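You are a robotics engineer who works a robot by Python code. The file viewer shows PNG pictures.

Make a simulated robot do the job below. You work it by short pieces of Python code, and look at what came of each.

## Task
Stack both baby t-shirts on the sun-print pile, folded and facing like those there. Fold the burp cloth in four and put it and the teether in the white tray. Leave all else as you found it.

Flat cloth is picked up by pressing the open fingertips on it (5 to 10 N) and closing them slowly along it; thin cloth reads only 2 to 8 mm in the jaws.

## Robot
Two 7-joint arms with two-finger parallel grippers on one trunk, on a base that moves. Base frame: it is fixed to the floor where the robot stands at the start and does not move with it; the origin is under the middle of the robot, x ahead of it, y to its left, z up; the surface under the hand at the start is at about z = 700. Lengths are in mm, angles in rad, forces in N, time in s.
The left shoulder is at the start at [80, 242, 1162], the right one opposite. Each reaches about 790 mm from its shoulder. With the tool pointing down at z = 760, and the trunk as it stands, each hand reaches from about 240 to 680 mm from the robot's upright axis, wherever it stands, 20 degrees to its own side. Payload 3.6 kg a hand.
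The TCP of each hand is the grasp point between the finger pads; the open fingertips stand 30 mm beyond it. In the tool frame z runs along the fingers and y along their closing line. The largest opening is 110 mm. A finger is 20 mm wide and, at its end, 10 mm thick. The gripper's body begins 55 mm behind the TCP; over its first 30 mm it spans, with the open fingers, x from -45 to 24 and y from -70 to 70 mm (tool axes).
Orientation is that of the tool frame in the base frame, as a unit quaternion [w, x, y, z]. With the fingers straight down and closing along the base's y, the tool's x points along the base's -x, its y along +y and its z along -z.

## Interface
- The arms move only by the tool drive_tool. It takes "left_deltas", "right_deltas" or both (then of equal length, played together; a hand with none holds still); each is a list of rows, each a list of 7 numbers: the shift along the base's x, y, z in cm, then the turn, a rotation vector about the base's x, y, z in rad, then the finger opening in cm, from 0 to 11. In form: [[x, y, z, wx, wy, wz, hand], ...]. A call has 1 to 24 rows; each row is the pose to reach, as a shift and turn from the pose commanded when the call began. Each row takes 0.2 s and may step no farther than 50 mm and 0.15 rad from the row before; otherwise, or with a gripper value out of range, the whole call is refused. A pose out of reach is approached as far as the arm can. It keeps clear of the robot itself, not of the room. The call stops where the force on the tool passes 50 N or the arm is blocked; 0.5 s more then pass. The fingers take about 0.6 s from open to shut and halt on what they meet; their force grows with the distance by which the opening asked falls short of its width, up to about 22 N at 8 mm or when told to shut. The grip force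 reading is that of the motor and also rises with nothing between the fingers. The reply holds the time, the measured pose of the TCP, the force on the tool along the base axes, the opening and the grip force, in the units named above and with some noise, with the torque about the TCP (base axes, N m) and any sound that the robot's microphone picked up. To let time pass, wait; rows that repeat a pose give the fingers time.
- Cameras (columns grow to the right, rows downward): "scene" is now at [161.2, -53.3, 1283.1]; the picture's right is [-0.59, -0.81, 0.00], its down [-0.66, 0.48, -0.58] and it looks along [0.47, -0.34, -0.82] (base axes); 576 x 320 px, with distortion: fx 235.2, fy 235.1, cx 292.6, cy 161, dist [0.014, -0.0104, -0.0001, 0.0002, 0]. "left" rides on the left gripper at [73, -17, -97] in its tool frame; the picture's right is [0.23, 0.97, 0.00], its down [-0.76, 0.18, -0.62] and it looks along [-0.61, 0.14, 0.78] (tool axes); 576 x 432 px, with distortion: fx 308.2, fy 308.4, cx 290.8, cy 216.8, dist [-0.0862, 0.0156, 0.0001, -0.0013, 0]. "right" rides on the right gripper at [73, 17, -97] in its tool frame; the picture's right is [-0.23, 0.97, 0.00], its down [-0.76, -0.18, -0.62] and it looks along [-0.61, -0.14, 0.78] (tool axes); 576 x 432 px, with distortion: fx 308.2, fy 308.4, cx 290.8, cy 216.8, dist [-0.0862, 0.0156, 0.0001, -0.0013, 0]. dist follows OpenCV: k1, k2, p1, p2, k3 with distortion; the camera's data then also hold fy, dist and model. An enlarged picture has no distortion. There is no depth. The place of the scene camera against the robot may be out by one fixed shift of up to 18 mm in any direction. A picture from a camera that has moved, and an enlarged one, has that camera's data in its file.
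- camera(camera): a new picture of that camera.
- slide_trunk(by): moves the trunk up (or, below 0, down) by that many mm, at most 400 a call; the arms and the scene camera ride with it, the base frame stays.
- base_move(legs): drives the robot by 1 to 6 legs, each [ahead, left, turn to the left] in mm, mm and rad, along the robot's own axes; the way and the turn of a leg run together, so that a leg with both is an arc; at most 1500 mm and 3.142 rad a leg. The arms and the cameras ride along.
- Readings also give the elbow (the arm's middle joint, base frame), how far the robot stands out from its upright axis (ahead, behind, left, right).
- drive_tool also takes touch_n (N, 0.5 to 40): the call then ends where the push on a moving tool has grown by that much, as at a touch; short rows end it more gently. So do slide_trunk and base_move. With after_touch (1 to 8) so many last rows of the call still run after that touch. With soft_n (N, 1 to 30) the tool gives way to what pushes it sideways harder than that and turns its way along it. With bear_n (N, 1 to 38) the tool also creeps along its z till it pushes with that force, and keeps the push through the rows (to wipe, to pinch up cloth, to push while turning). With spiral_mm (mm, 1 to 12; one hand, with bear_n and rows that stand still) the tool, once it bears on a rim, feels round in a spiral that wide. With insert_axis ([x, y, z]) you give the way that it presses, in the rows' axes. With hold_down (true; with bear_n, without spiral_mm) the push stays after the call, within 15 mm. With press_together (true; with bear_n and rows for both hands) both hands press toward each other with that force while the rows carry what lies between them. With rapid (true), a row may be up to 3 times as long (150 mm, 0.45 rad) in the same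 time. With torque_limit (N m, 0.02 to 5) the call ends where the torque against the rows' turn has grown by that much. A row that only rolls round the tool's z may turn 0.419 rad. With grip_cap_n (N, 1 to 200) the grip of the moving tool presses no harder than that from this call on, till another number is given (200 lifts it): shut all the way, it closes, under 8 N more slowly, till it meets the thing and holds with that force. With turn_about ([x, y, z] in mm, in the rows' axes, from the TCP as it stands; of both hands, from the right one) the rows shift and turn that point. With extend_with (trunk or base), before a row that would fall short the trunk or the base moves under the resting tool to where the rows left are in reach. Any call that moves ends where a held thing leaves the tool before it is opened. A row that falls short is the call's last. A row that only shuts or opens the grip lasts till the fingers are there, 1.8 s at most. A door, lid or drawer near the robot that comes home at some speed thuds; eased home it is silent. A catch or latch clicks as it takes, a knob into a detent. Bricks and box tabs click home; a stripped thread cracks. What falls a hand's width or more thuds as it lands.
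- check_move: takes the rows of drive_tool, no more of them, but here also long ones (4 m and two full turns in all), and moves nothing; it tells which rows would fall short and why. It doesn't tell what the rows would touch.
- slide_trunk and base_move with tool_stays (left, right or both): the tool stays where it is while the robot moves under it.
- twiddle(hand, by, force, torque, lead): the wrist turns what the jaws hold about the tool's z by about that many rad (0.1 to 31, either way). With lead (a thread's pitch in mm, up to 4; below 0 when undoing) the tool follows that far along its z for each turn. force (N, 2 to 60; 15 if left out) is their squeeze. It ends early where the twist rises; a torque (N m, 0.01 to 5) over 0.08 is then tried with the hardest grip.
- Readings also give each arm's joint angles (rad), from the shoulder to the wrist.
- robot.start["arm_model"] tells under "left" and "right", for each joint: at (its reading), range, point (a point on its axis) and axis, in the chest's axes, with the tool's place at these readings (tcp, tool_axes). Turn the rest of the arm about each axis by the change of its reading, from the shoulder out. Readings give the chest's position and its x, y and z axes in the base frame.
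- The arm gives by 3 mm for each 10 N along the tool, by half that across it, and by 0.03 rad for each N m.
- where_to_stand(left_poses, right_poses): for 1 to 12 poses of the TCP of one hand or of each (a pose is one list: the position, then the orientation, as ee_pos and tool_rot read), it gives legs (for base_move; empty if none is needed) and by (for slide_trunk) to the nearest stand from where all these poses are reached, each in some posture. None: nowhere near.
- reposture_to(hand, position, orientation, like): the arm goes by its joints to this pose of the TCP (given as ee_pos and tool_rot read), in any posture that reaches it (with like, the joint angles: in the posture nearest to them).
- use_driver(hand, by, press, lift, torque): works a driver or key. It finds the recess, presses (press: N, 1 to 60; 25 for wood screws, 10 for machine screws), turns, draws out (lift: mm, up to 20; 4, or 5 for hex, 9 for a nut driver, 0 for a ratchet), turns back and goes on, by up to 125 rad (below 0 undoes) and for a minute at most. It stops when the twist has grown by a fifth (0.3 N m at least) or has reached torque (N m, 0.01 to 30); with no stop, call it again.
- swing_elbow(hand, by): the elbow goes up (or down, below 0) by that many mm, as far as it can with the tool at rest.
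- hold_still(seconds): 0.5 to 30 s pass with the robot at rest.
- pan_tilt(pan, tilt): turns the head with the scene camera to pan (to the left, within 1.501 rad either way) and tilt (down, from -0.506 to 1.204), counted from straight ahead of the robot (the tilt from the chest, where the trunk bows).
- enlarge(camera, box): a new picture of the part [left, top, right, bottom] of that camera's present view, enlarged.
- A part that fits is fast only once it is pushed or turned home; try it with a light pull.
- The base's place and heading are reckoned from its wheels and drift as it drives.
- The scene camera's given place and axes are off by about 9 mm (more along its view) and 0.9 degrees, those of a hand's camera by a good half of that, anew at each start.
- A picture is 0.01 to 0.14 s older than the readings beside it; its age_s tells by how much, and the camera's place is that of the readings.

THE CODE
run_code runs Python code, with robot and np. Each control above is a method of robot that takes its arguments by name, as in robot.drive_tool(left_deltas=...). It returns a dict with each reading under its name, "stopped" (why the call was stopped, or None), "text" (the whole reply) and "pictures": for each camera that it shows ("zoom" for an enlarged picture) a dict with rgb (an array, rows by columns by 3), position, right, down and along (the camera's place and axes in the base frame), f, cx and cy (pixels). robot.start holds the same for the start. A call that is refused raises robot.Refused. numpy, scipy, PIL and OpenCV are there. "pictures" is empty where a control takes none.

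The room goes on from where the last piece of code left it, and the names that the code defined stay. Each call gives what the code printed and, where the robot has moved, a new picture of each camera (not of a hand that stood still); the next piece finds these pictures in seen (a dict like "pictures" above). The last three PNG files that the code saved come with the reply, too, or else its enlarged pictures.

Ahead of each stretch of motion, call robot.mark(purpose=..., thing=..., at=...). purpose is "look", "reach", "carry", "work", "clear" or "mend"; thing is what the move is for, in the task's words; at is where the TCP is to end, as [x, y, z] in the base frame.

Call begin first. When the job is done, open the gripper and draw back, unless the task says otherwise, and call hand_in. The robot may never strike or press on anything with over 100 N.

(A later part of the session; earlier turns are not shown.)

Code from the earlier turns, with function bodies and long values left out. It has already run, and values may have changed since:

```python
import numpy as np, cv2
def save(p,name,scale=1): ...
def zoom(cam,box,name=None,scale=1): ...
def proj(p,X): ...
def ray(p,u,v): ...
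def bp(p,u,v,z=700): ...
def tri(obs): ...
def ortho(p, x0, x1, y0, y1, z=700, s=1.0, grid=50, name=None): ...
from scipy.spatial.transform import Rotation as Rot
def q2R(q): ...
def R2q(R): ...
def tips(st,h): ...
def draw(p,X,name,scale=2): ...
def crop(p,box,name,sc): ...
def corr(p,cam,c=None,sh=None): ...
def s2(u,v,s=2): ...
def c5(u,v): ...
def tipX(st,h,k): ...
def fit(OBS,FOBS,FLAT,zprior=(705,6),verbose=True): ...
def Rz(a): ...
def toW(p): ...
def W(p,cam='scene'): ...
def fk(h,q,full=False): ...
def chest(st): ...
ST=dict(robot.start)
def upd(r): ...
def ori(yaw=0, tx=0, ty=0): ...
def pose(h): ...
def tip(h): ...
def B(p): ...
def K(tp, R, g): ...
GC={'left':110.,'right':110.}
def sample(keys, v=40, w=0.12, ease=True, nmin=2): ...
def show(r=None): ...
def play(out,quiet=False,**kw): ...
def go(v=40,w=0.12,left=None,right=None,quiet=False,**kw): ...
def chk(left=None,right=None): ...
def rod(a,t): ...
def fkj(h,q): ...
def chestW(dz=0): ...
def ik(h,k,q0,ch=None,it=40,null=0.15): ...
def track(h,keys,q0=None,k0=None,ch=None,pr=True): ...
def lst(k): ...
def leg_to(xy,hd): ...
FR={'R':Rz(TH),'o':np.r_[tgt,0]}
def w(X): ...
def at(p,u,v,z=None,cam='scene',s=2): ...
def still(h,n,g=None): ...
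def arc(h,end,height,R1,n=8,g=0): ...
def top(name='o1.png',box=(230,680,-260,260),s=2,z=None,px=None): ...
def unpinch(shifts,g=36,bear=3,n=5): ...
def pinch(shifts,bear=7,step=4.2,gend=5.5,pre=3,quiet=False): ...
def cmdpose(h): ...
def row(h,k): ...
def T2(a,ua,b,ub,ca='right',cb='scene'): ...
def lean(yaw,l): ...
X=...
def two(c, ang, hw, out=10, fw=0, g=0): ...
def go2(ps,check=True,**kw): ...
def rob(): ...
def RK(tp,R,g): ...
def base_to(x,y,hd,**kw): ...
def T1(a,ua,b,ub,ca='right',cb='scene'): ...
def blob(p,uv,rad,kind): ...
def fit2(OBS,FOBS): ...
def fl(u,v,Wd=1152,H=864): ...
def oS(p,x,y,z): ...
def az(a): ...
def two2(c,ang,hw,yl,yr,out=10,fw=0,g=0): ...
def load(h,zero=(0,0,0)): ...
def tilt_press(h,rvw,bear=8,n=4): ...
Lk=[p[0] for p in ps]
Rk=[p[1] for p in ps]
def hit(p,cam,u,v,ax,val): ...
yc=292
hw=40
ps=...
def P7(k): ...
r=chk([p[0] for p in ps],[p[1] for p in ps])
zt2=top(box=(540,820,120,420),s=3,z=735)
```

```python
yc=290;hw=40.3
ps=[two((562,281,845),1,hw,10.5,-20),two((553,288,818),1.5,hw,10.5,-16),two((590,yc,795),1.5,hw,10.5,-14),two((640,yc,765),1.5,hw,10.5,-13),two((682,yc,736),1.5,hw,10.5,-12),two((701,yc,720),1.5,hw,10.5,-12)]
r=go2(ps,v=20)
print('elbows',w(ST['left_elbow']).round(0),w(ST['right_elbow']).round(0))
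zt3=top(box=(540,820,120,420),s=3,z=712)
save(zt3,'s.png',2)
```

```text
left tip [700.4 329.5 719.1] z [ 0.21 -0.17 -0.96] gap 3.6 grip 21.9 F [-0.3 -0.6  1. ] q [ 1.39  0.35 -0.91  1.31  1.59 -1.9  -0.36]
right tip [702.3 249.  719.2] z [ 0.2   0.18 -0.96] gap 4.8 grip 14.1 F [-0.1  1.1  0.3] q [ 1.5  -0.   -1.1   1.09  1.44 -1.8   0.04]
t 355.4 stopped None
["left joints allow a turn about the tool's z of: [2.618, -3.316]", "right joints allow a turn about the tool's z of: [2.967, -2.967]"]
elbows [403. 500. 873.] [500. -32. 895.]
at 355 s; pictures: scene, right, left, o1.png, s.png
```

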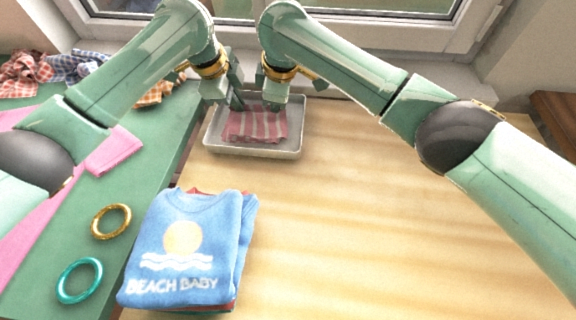

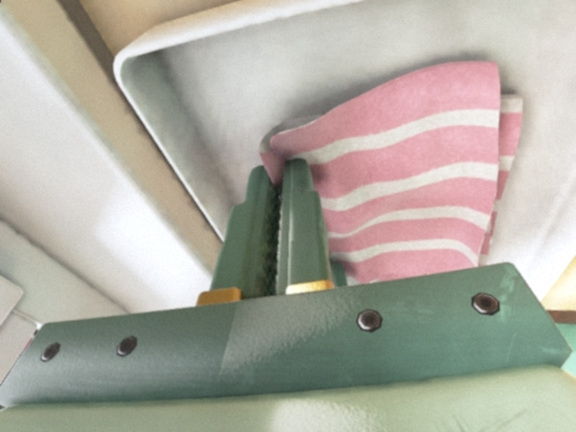

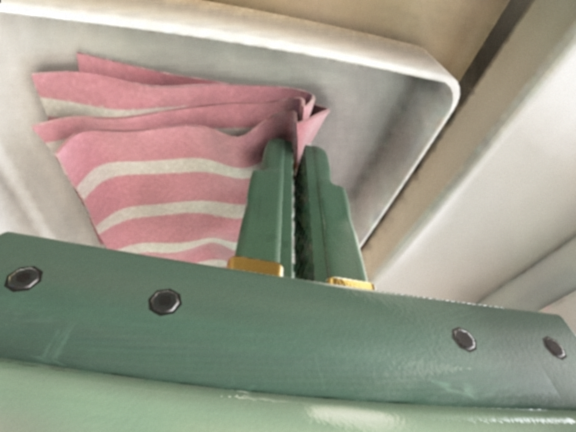

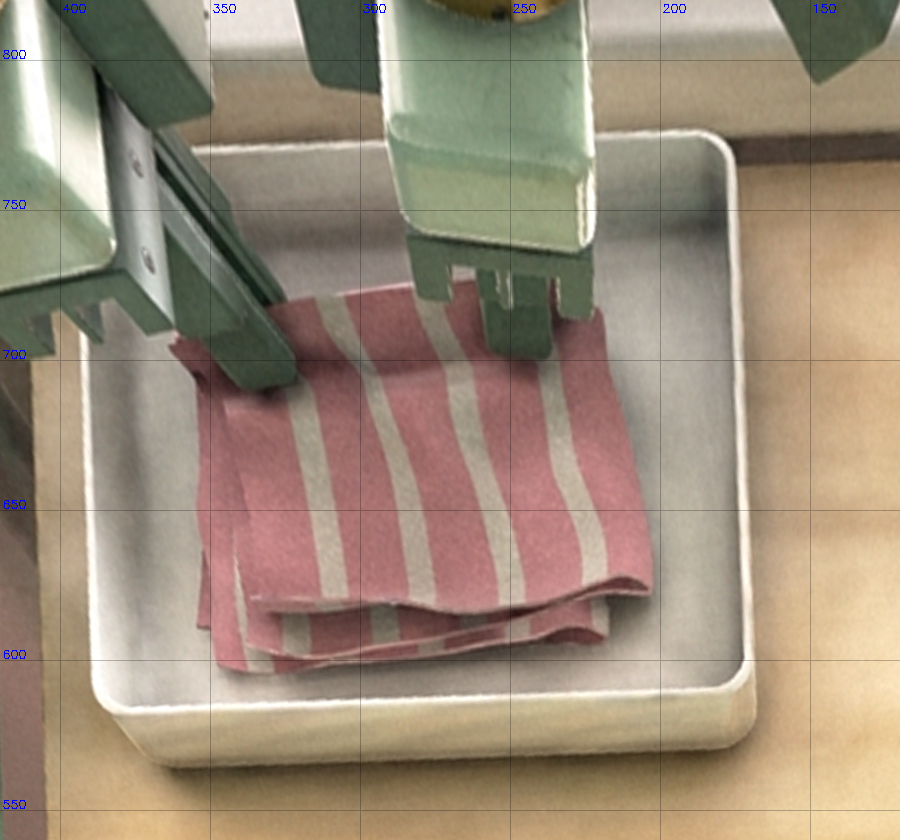

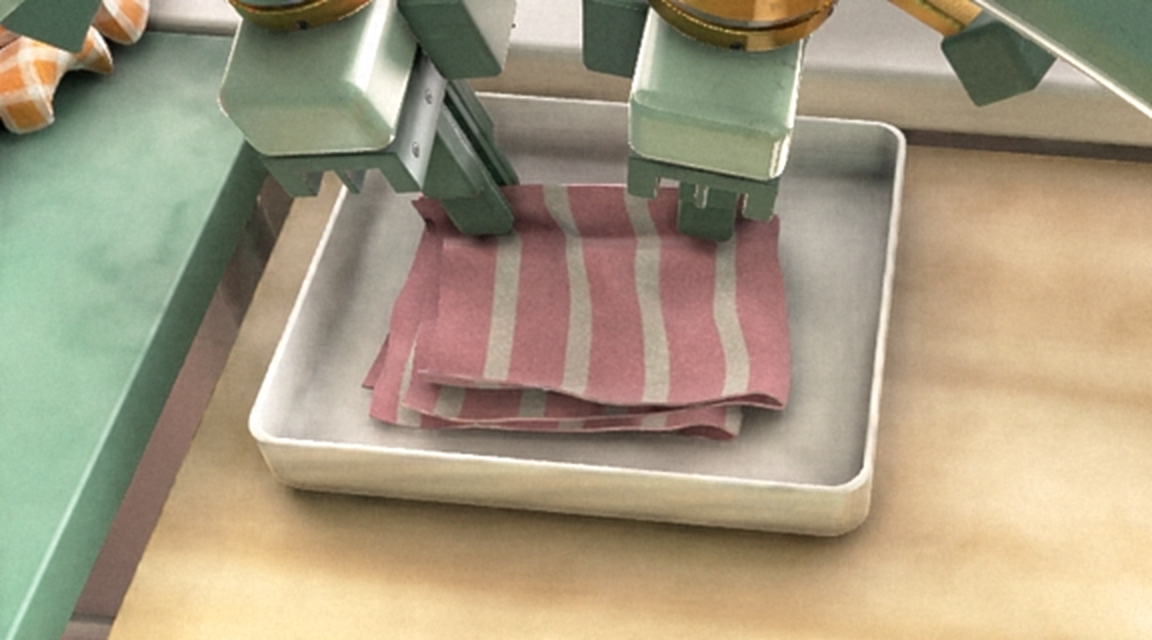

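```python
zt=zoom('scene',[375,100,435,140],'s.png',1.5)
import scipy.ndimage as ndi
im=np.asarray(zt['rgb']).astype(float);m=(im[...,2]>im[...,1]*1.25)&(im[...,2]>50)
lab,n=ndi.label(m);m=lab==(np.argmax(np.bincount(lab.ravel())[1:])+1);m=ndi.binary_fill_holes(m)
vv,uu=np.nonzero(m^ndi.binary_erosion(m));Pw=W(zt);X=np.array([bp(Pw,u,v,707) for u,v in zip(uu,vv)])
print('teether',X[:,0].min().round(),X[:,0].max().round(),X[:,1].min().round(),X[:,1].max().round())
TE=np.array([(X[:,0].min()+X[:,0].max())/2,(X[:,1].min()+X[:,1].max())/2,0]);print(TE)
k1=two((709,yc,720),1.5,hw,10.5,-12,20);k2=two((713,yc,738),1.5,hw,10.5,-12,20);k3=two((705,yc,778),1.5,hw+6,10.5,-12,22)
Lk=[k1[0],k2[0],k3[0],K((650,400,850),lean(-88,[-16,10]),40)]
Rk=[k1[1],k2[1],k3[1],K((705,120,800),lean(75,[-6,-4]),60)]
r=chk(Lk,Rk)
if 'every row' in r['text']:
    robot.mark(purpose='clear',thing='burp cloth',at=list(B([642,405,878])))
    r=go(v=8,left=Lk[:1],right=Rk[:1],quiet=True)
    r=go(v=30,left=Lk[1:],right=Rk[1:])
    zt3=top(box=(540,820,120,420),s=3,z=712)
```

```text
Traceback (most recent call last):
  File "code173", line 4, in <module>
    lab,n=ndi.label(m);m=lab==(np.argmax(np.bincount(lab.ravel())[1:])+1);m=ndi.binary_fill_holes(m)
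                               ~~~~~~~~~^^^^^^^^^^^^^^^^^^^^^^^^^^^^^^
ValueError: attempt to get argmax of an empty sequence
at 355 s; pictures: s.png
```

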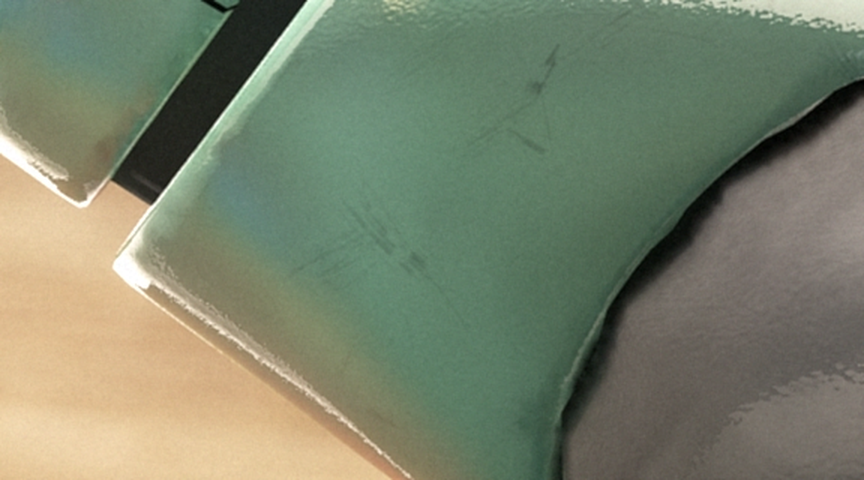

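```python
k1=two((709,yc,720),1.5,hw,10.5,-12,20);k2=two((713,yc,738),1.5,hw,10.5,-12,20);k3=two((705,yc,778),1.5,hw+6,10.5,-12,22)
Lk=[k1[0],k2[0],k3[0],K((650,400,850),lean(-88,[-16,10]),40)]
Rk=[k1[1],k2[1],k3[1],K((705,110,800),lean(75,[-6,-4]),60)]
r=chk(Lk,Rk)
if 'every row' in r['text']:
    robot.mark(purpose='clear',thing='burp cloth',at=list(B([642,405,878])))
    r=go(v=8,left=Lk[:1],right=Rk[:1],quiet=True)
    r=go(v=30,left=Lk[1:],right=Rk[1:])
    zt3=top(box=(540,820,120,420),s=3,z=712)
    save(zt3,'s.png',2)
```

```text
every row is in reach
left tip [649.7 400.4 850.2] z [ 0.27 -0.17 -0.95] gap 40.8 grip 0.1 F [-0.3  0.1  0. ] q [ 1.53  0.65 -0.84  1.67  1.98 -2.15 -0.1 ]
right tip [704.6 110.6 799.7] z [ 0.1   0.07 -0.99] gap 60.0 grip 0.1 F [-0.2 -0.1  0.2] q [ 1.63  0.32 -1.08  1.36  1.94 -2.22  0.52]
t 359.2 stopped None
["left joints allow a turn about the tool's z of: [3.142, -3.316]", "right joints allow a turn about the tool's z of: [2.618, -3.665]"]
at 359 s; pictures: scene, right, left, o1.png, s.png
```

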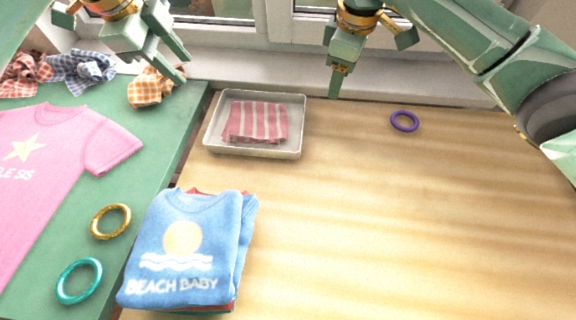

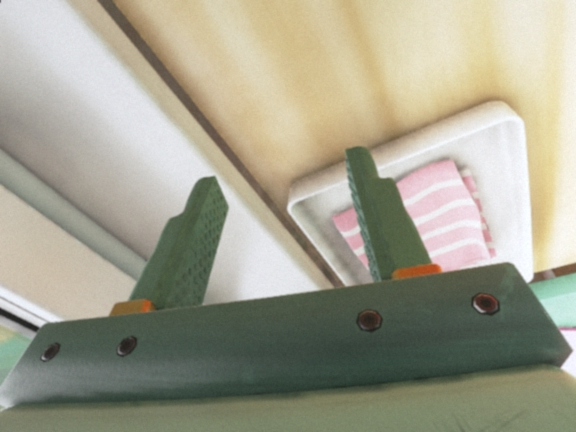

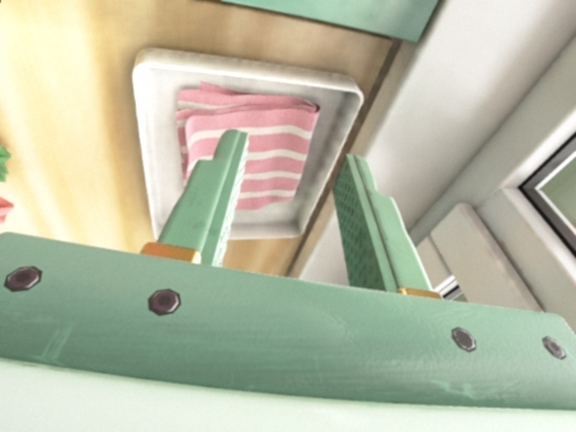

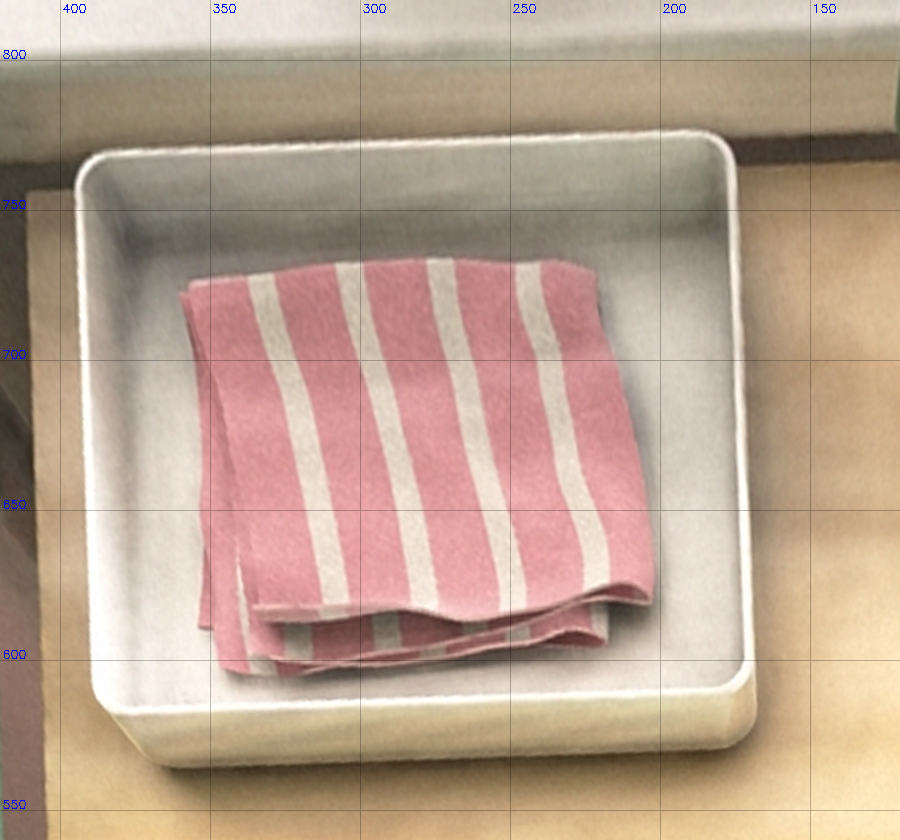

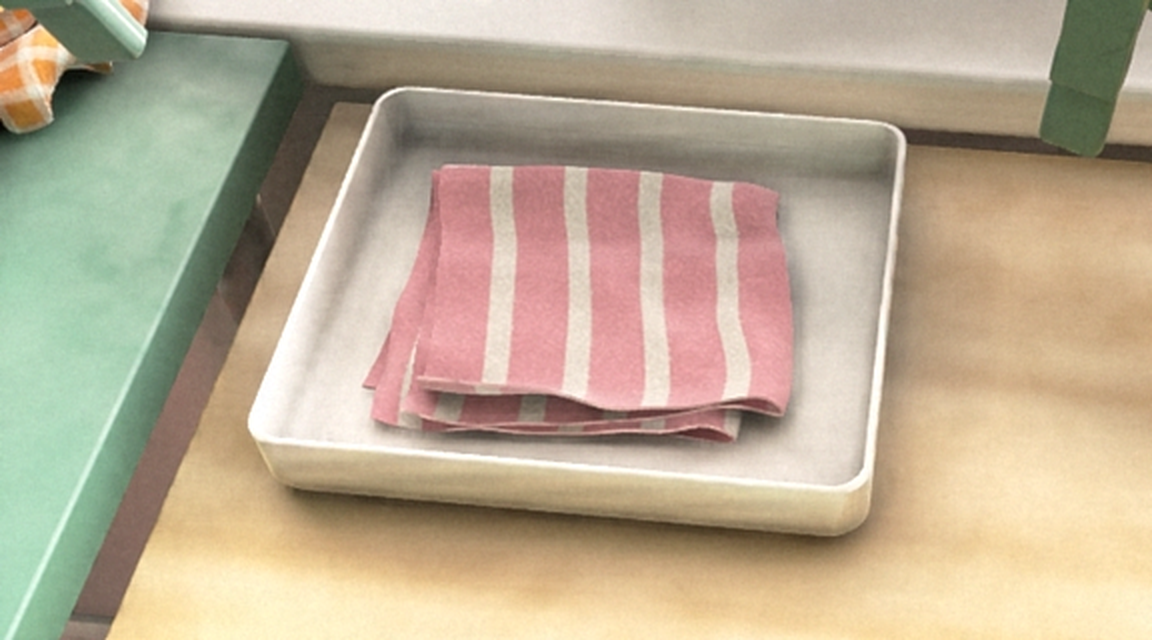

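```python
zt=zoom('scene',[356,94,452,148],'s.png',1.8)
def ring(p,cam,z=707):
    im=np.asarray(p['rgb']).astype(float);m=(im[...,2]>im[...,1]*1.25)&(im[...,2]>50)&(im[...,2]>im[...,0]*0.95)
    lab,n=ndi.label(m);m=lab==(np.argmax(np.bincount(lab.ravel())[1:])+1);m=ndi.binary_fill_holes(m)
    vv,uu=np.nonzero(m^ndi.binary_erosion(m));Pw=W(p,cam);X=np.array([bp(Pw,u,v,z) for u,v in zip(uu,vv)])
    A=np.c_[2*X[:,:2],np.ones(len(X))];s=np.linalg.lstsq(A,(X[:,:2]**2).sum(1),rcond=None)[0]
    return s[:2].round(1),round(2*np.sqrt(s[2]+s[0]**2+s[1]**2),1),X[:,0].min().round(),X[:,0].max().round(),X[:,1].min().round(),X[:,1].max().round()
print(ring(zt,'scene'))
ortho(W(zt),660,860,-170,30,z=700,s=4,name='o2.png')
```

```text
(array([723.1, -68.4]), np.float64(70.0), np.float64(687.0), np.float64(759.0), np.float64(-103.0), np.float64(-34.0))
at 359 s; pictures: s.png, o2.png
```

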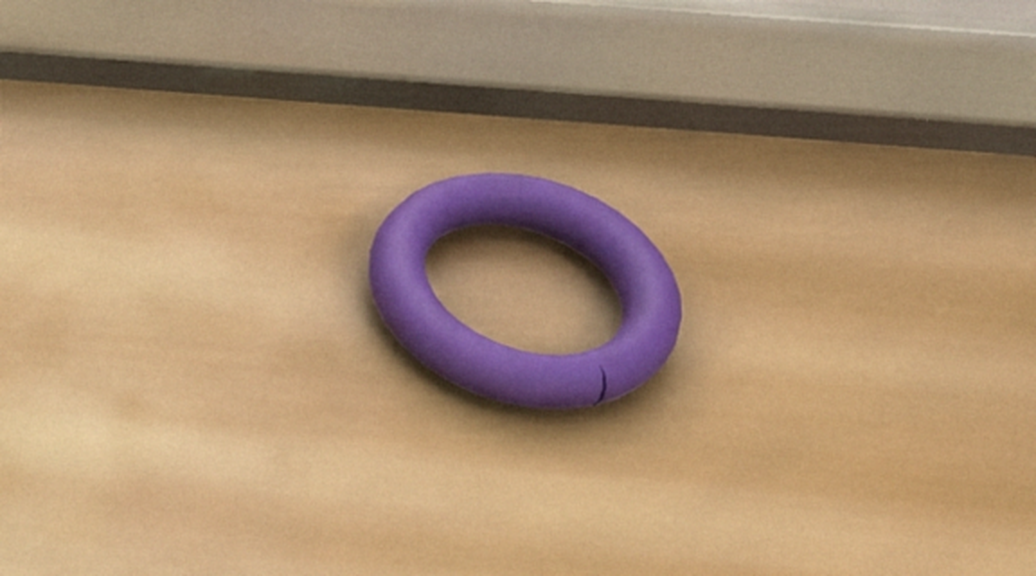

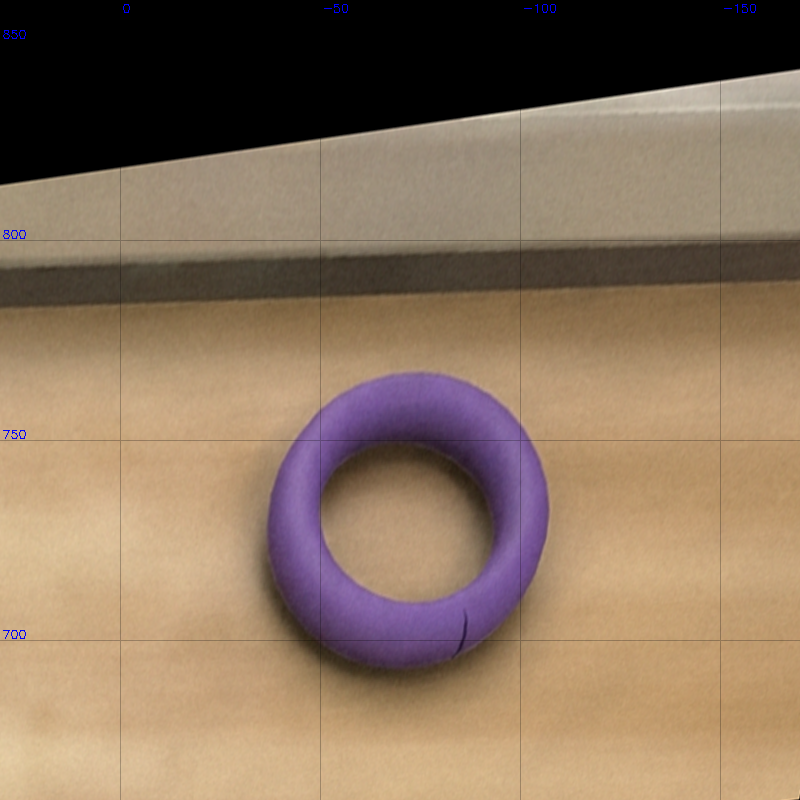

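```python
RT=ori(55)
Rk=[K((716,5,785),lean(63,[-2,-1]),80),K((723,-67,745),RT,86)]
r=chk(None,Rk+[K((723,-67,703),RT,86),K((700,60,790),ori(70),66),K((668,214,760),ori(90),66),K((668,214,712),ori(90),66)])
if 'every row' in r['text']:
    robot.mark(purpose='reach',thing='teether',at=list(B([723,-68,733])))
    r=go(v=40,right=Rk)
    pr_=robot.camera(camera='right')['pictures']['right']
    print(ring(pr_,'right',706))
    ortho(W(pr_,'right'),650,810,-150,10,z=706,s=4,name='o2.png')
```

```text
every row is in reach
left tip [649.7 400.  850.1] z [ 0.27 -0.17 -0.95] gap 40.8 grip 0.1 F [-0.2  0.2  0.1] q [ 1.53  0.64 -0.84  1.67  1.98 -2.15 -0.11]
right tip [722.6 -66.8 746.5] z [-0.01 -0.   -1.  ] gap 85.0 grip 0.1 F [-0.3  0.4  0.4] q [ 1.52  0.64 -1.03  1.32  1.97 -2.21  0.52]
t 361.4 stopped None
["right joints allow a turn about the tool's z of: [2.618, -3.665]"]
(array([719.9, -64.3]), np.float64(65.5), np.float64(687.0), np.float64(753.0), np.float64(-97.0), np.float64(-31.0))
at 361 s; pictures: scene, right, o2.png
```

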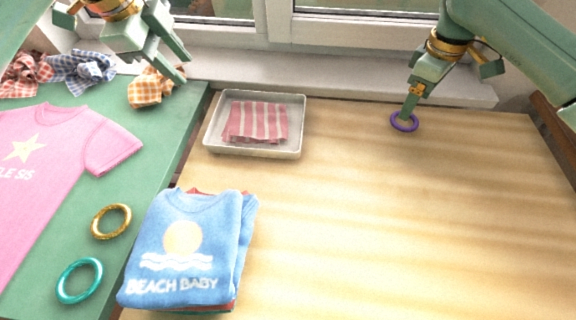

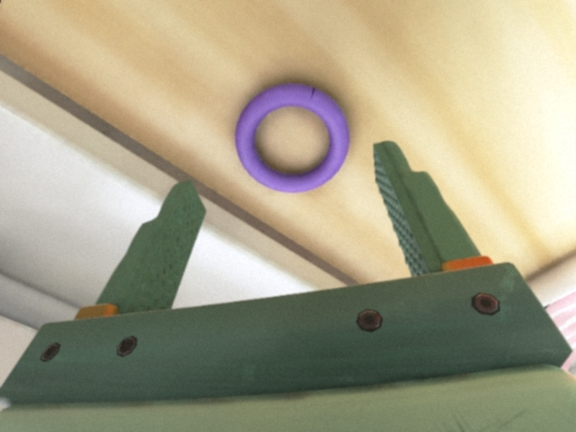

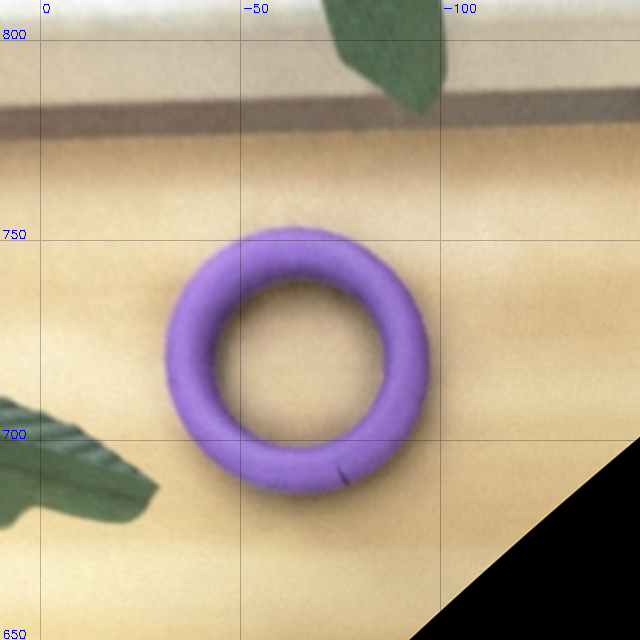

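```python
r=go(v=22,right=[K((720.5,-65,710),RT,84)],quiet=True)
r=go(v=5,right=[K((720.5,-65,701.5),RT,82)],touch_n=3)
r=upd(robot.drive_tool(right_deltas=[[0,0,0,0,0,0,7.2],[0,0,0,0,0,0,5.5],[0,0,0,0,0,0,5.5]],grip_cap_n=12));GC['right']=55;show(r)
a=zoom('right',[160,60,420,255],'r.png',1.5)
```

```text
left tip [649.8 400.  850.1] z [ 0.27 -0.17 -0.95] gap 40.8 grip 0.1 F [-0.2  0.2  0.1] q [ 1.53  0.64 -0.84  1.67  1.98 -2.15 -0.11]
right tip [720.6 -65.1 700.9] z [ 0.  0. -1.] gap 82.0 grip 0.2 F [0.1 0.  0.5] q [ 1.43  0.62 -1.01  1.3   1.83 -2.09  0.44]
t 363.4 stopped None
["right joints allow a turn about the tool's z of: [2.618, -3.491]"]
left tip [649.6 399.9 850.2] z [ 0.27 -0.17 -0.95] gap 40.8 grip 0.1 F [-0.   0.1  0.1] q [ 1.53  0.64 -0.84  1.67  1.98 -2.15 -0.11]
right tip [720.2 -64.3 701.4] z [ 0. -0. -1.] gap 61.6 grip 8.9 F [-1.1  0.4  2.5] q [ 1.43  0.62 -1.02  1.31  1.83 -2.09  0.44]
t 365.0 stopped None
["right joints allow a turn about the tool's z of: [2.618, -3.491]"]
at 365 s; pictures: scene, right, r.png
```

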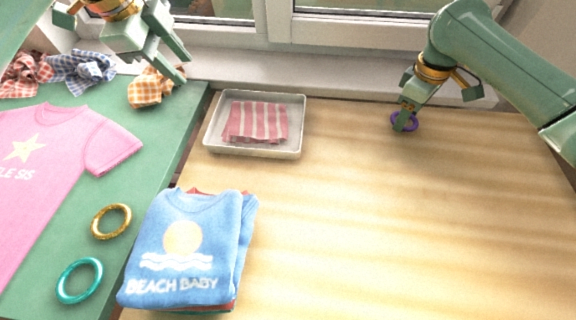

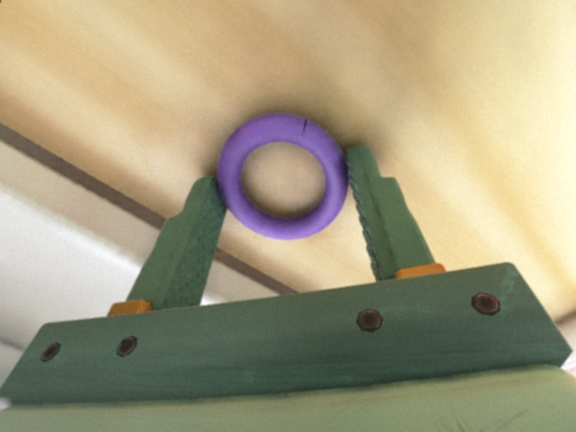

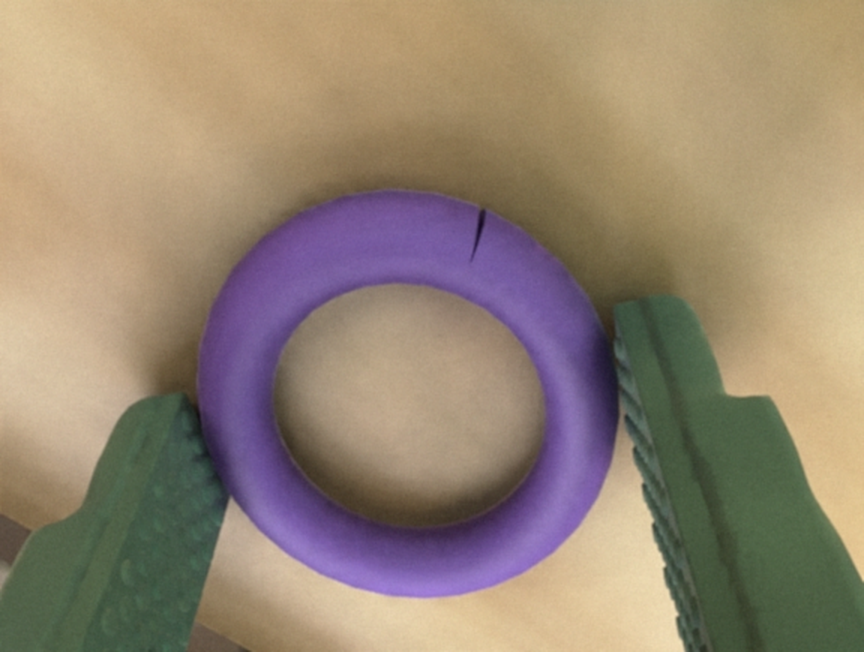

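```python
Rk=[K((718,-58,745),ori(57),55),K((695,70,785),ori(73),55),K((675,195,775),ori(89),55),K((672,215,735),ori(91),55)]
r=chk(None,Rk)
if 'every row' in r['text']:
    robot.mark(purpose='carry',thing='teether',at=list(B([672,215,740])))
    r=go(v=34,right=Rk)
    pr_=robot.camera(camera='right')['pictures']['right']
    zt3=top(box=(540,820,120,420),s=3,z=735)
```

```text
every row is in reach
left tip [649.7 400.1 850.2] z [ 0.27 -0.17 -0.95] gap 40.8 grip 0.0 F [-0.2  0.3  0.2] q [ 1.53  0.65 -0.84  1.67  1.99 -2.16 -0.1 ]
right tip [671.9 215.3 735.9] z [ 0. -0. -1.] gap 58.2 grip 8.7 F [0.  0.2 0.3] q [ 1.6  -0.04 -1.14  0.99  1.8  -2.16  0.22]
t 367.9 stopped None
["right joints allow a turn about the tool's z of: [2.793, -3.142]"]
at 368 s; pictures: scene, right, o1.png
```

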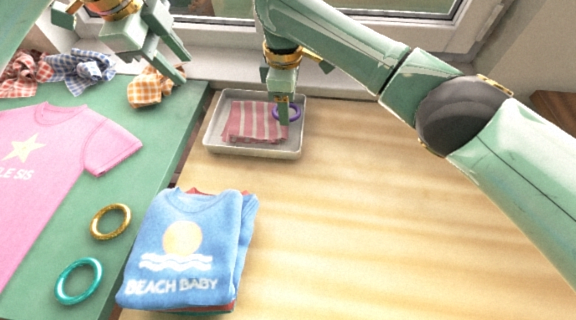

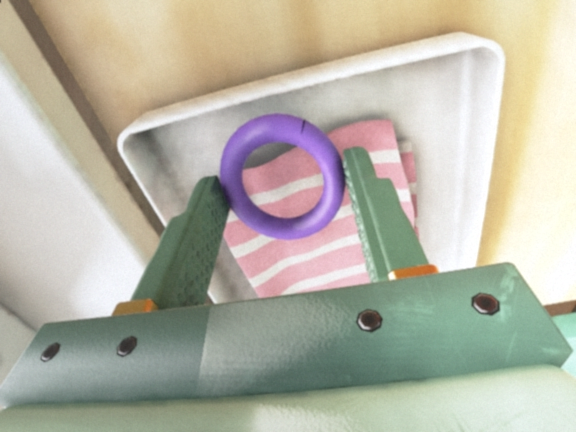

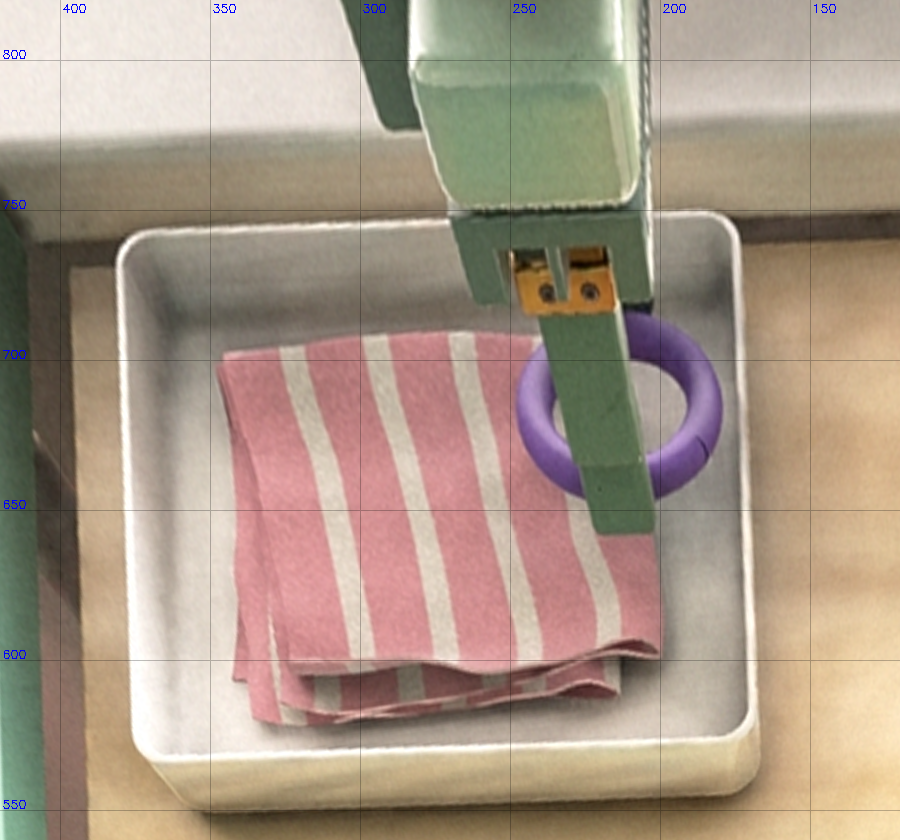

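```python
r=go(v=10,right=[K((672,217,707),ori(91),55)],touch_n=1.8)
t0=tip('right')
robot.mark(purpose='clear',thing='teether',at=list(B([660,200,830])))
r=upd(robot.drive_tool(right_deltas=[[0,0,0,0,0,0,6.6],[0,0,0.1,0,0,0,7.4],[0,0,0.1,0,0,0,7.4]],grip_cap_n=200));GC['right']=74
r=go(v=30,right=[K(t0+[0,0,45],ori(91),74),K((640,150,820),lean(88,[-8,-5]),74)])
zt3=top(box=(540,820,120,420),s=3,z=712);save(zt3,'s.png',2)
```

```text
left tip [649.7 400.  850.1] z [ 0.27 -0.17 -0.95] gap 40.8 grip 0.1 F [-0.2  0.3  0.2] q [ 1.53  0.65 -0.84  1.67  1.99 -2.16 -0.1 ]
right tip [672.1 216.3 709.5] z [ 0. -0. -1.] gap 58.2 grip 8.4 F [0.1 0.3 0.4] q [ 1.55 -0.05 -1.14  0.96  1.73 -2.09  0.16]
t 369.9 stopped stopped in row 4 (right hand): the force on the tool changed by as much as was asked; the commanded pose now lies on the row's line, as far along as the tool got
["right joints allow a turn about the tool's z of: [2.967, -3.142]", "stopped in row 4 (right hand): the force on the tool changed by as much as was asked; the commanded pose now lies on the row's line, as far along as the tool got"]
left tip [649.7 400.3 849.9] z [ 0.27 -0.17 -0.95] gap 40.8 grip 0.0 F [-0.2  0.2  0.4] q [ 1.53  0.65 -0.84  1.67  1.99 -2.16 -0.1 ]
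right tip [639.8 149.4 820.7] z [ 0.14  0.09 -0.99] gap 74.2 grip 0.1 F [-0.   0.1  0.7] q [ 1.67  0.32 -1.15  1.63  2.04 -2.26  0.6 ]
t 372.5 stopped None
["right joints allow a turn about the tool's z of: [3.316, -3.84]"]
at 372 s; pictures: scene, right, o1.png, s.png
```

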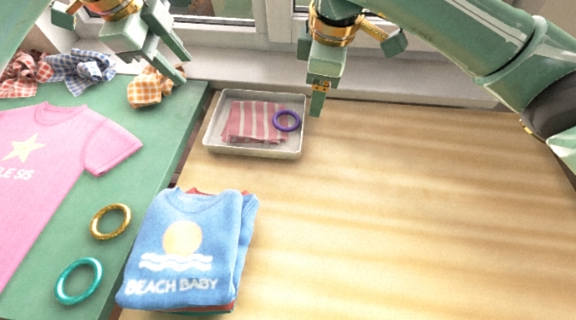

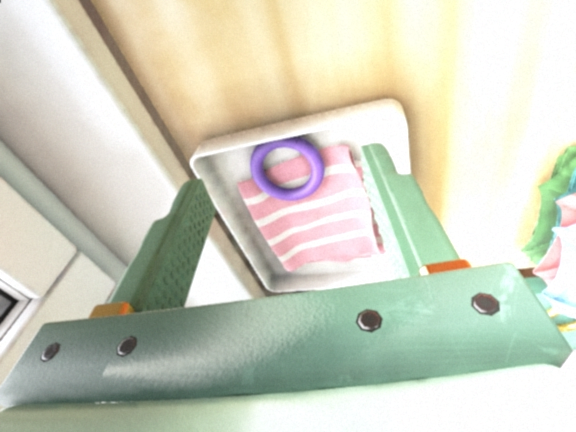

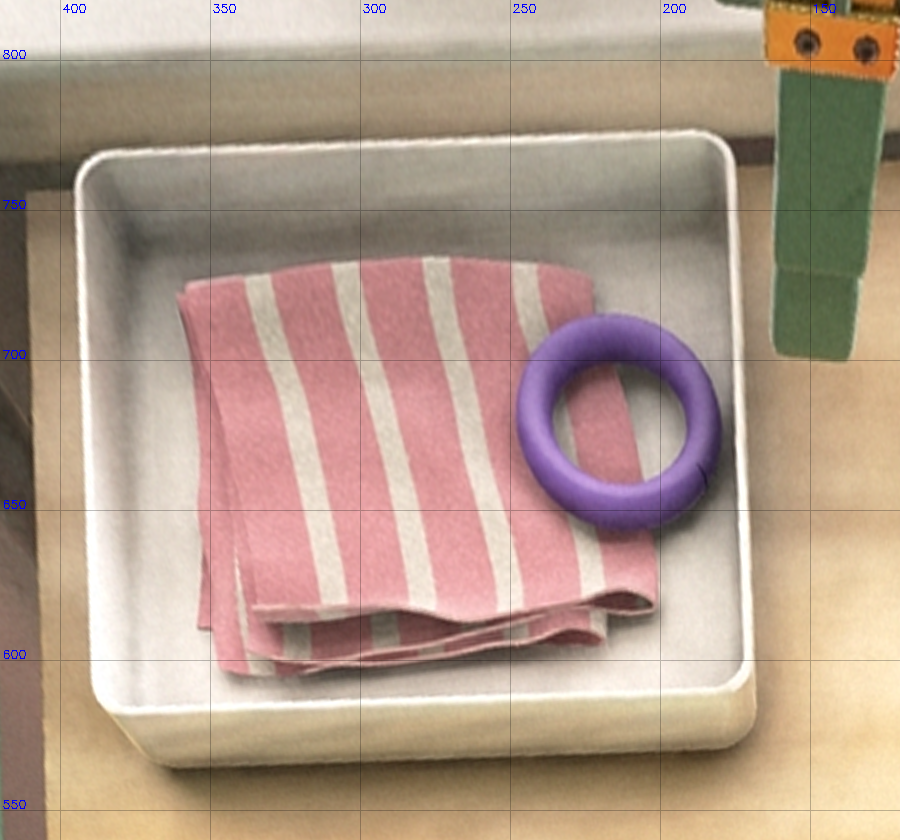

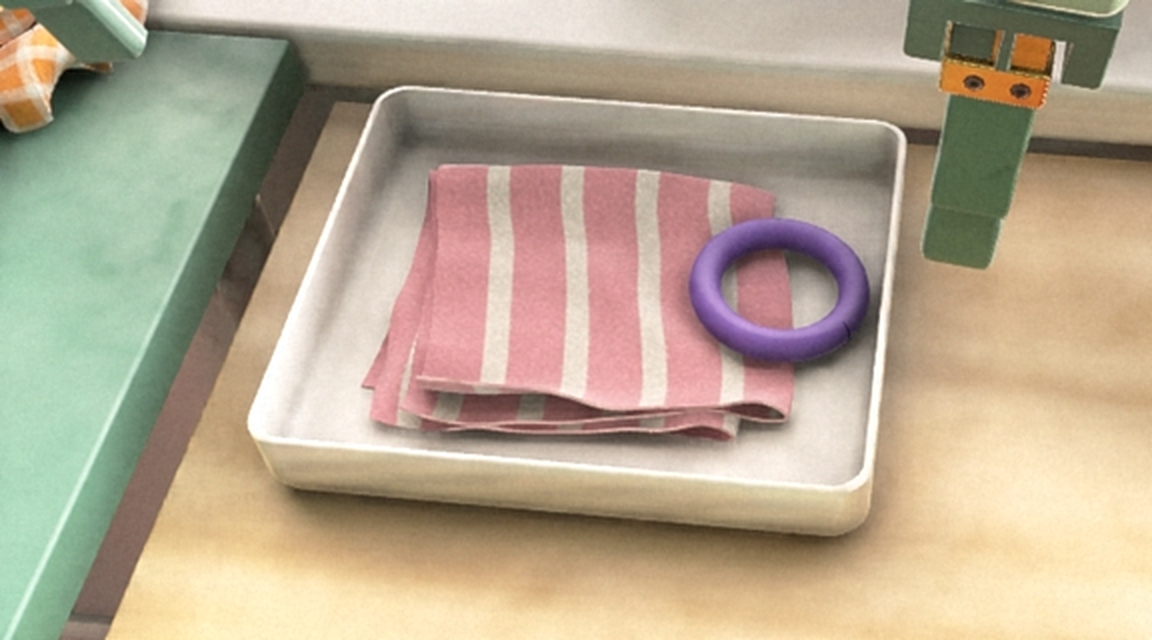

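```python
zp=zoom('scene',[90,170,300,320],'s.png',2)
zz=top(box=(240,520,170,430),s=3.4,z=785)
save(robot.camera(camera='scene')['pictures']['scene'],'l.png',2)
```

```text
at 372 s; pictures: s.png, o1.png, l.png
```

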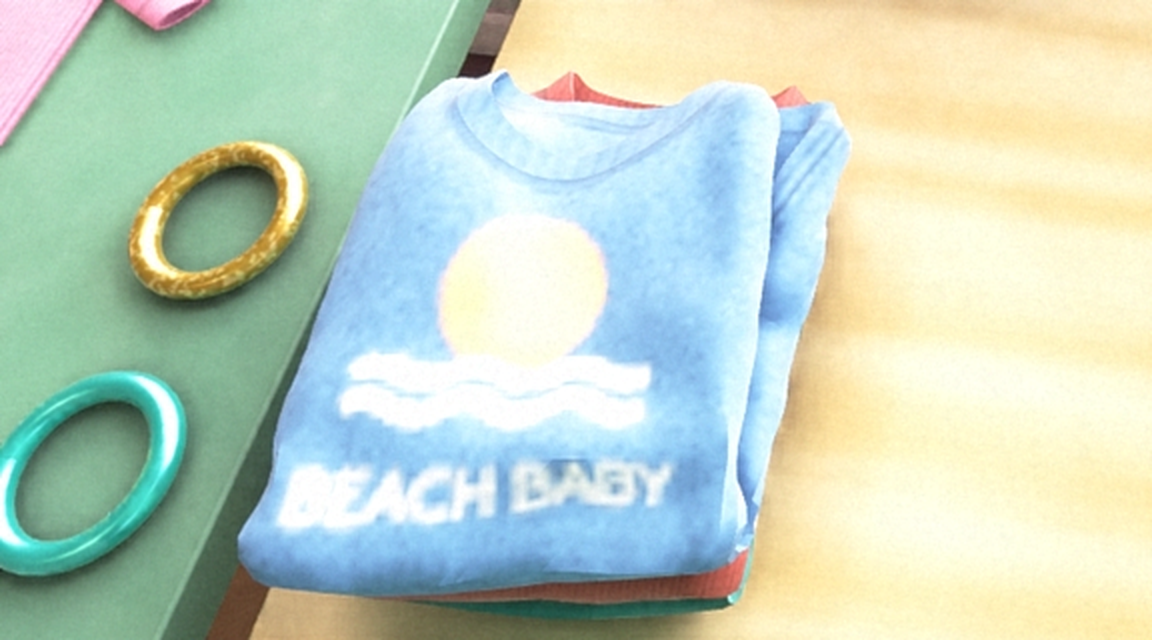

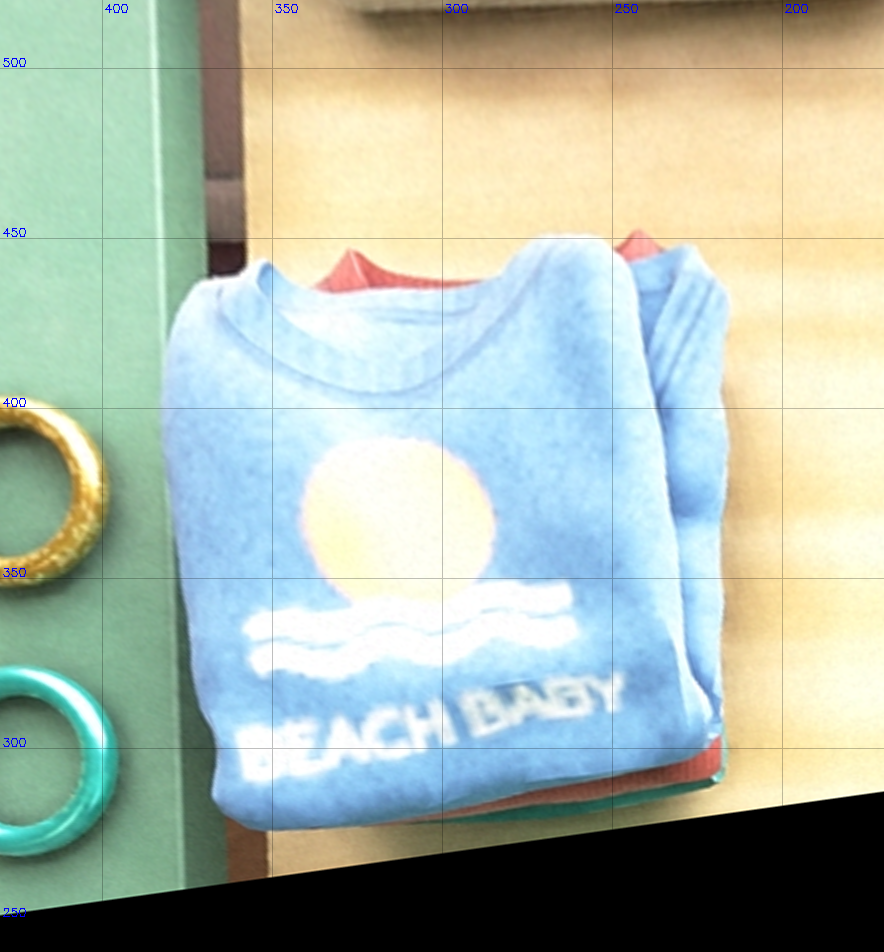

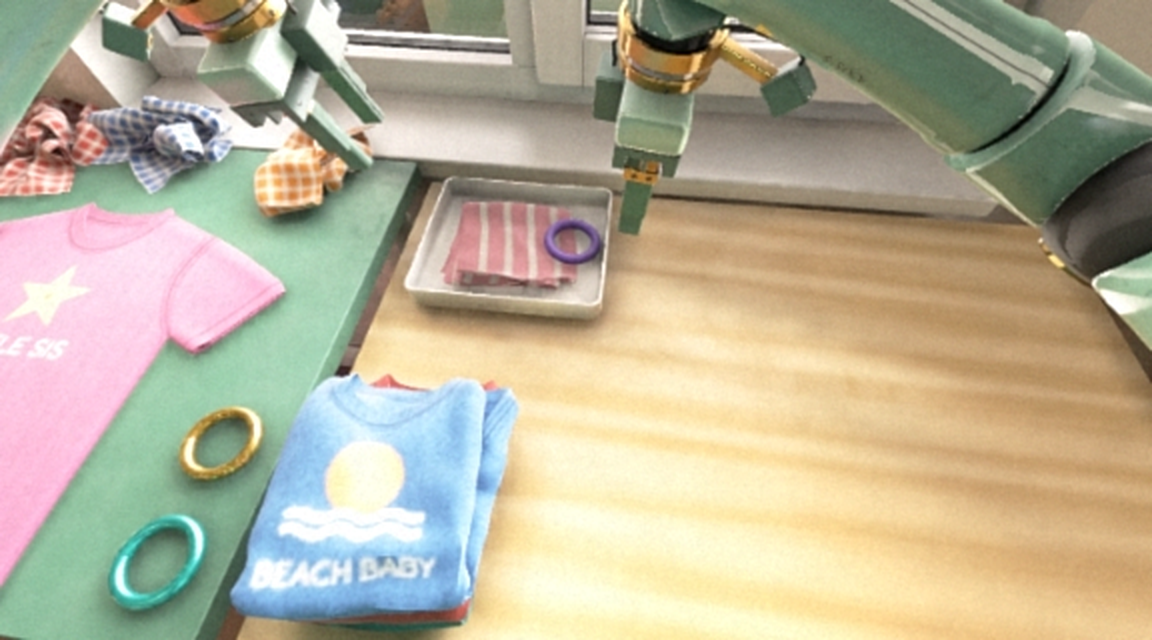

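```python
Lk=[K((590,430,915),lean(-88,[-22,10]),60)];Rk=[K((570,20,900),lean(88,[-20,-10]),74)]
r=chk(Lk,Rk)
if 'every row' in r['text']:
    robot.mark(purpose='clear',thing='teether',at=list(B([560,15,928])))
    r=go(v=38,left=Lk,right=Rk)
    save(seen['scene'] if False else robot.camera(camera='scene')['pictures']['scene'],'l.png',2)
```

```text
every row is in reach
left tip [590.1 429.8 915.2] z [ 0.37 -0.17 -0.91] gap 61.0 grip 0.0 F [-0.1  0.1  0.1] q [ 1.61  0.88 -0.8   1.96  2.16 -2.17  0.02]
right tip [570.4  20.7 899.7] z [ 0.34  0.17 -0.93] gap 74.2 grip 0.1 F [-0.4  0.2  0.6] q [ 1.75  0.83 -1.02  2.27  2.21 -2.23  0.74]
t 374.4 stopped None
["left joints allow a turn about the tool's z of: [3.316, -3.142]", "right joints allow a turn about the tool's z of: [2.443, -4.189]"]
at 374 s; pictures: scene, right, left, l.png
```

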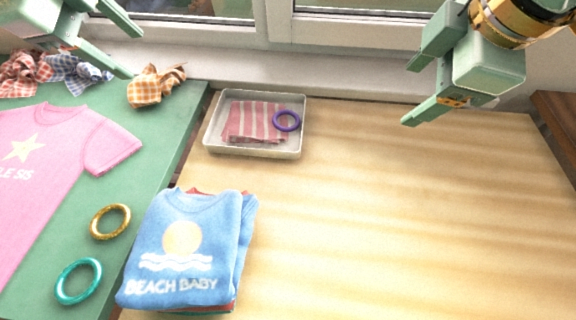

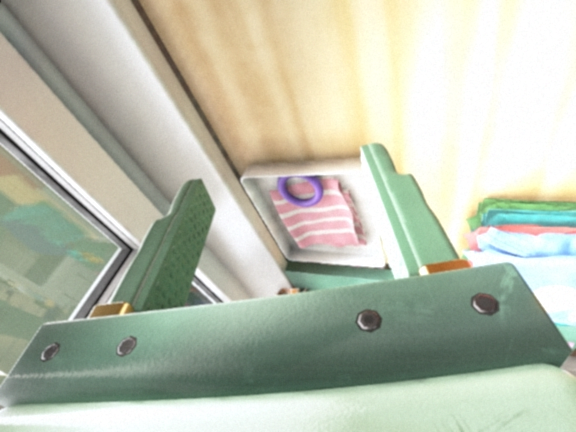

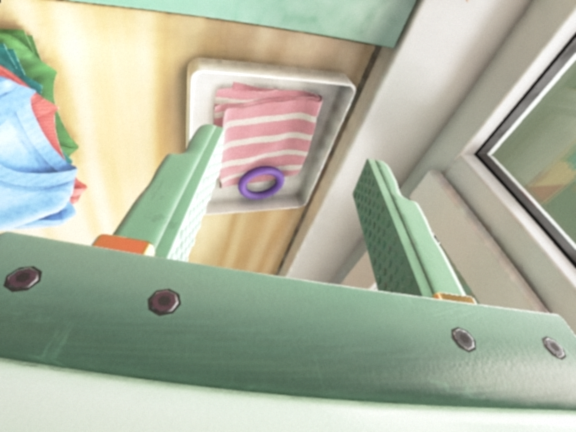

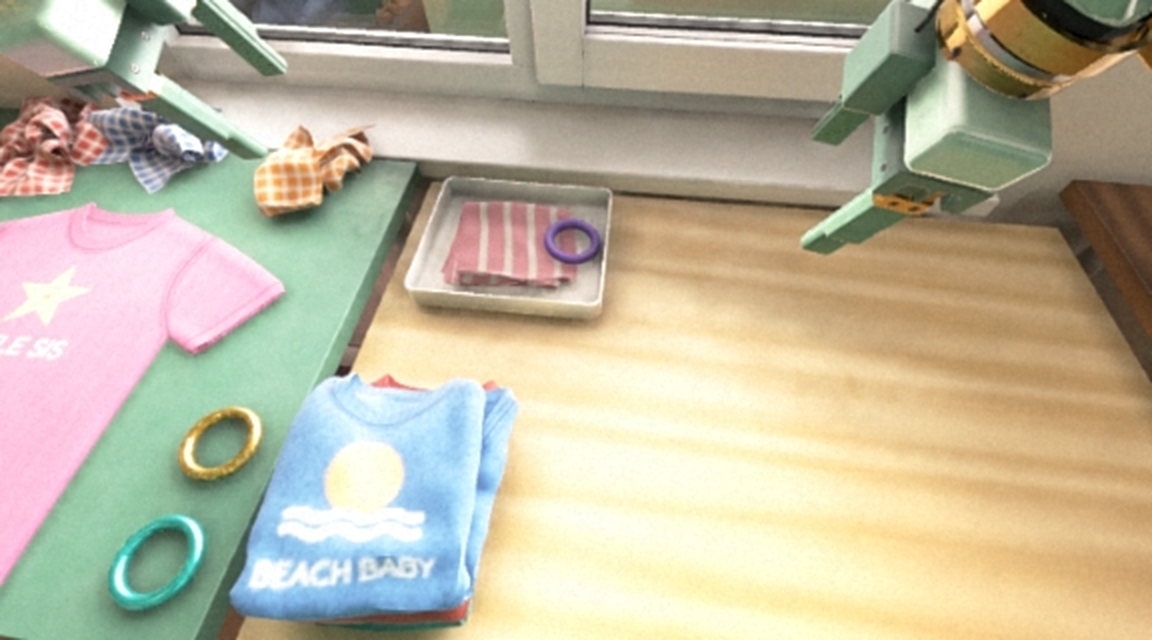

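Request:
hand_in()

```text
Handed in.
```

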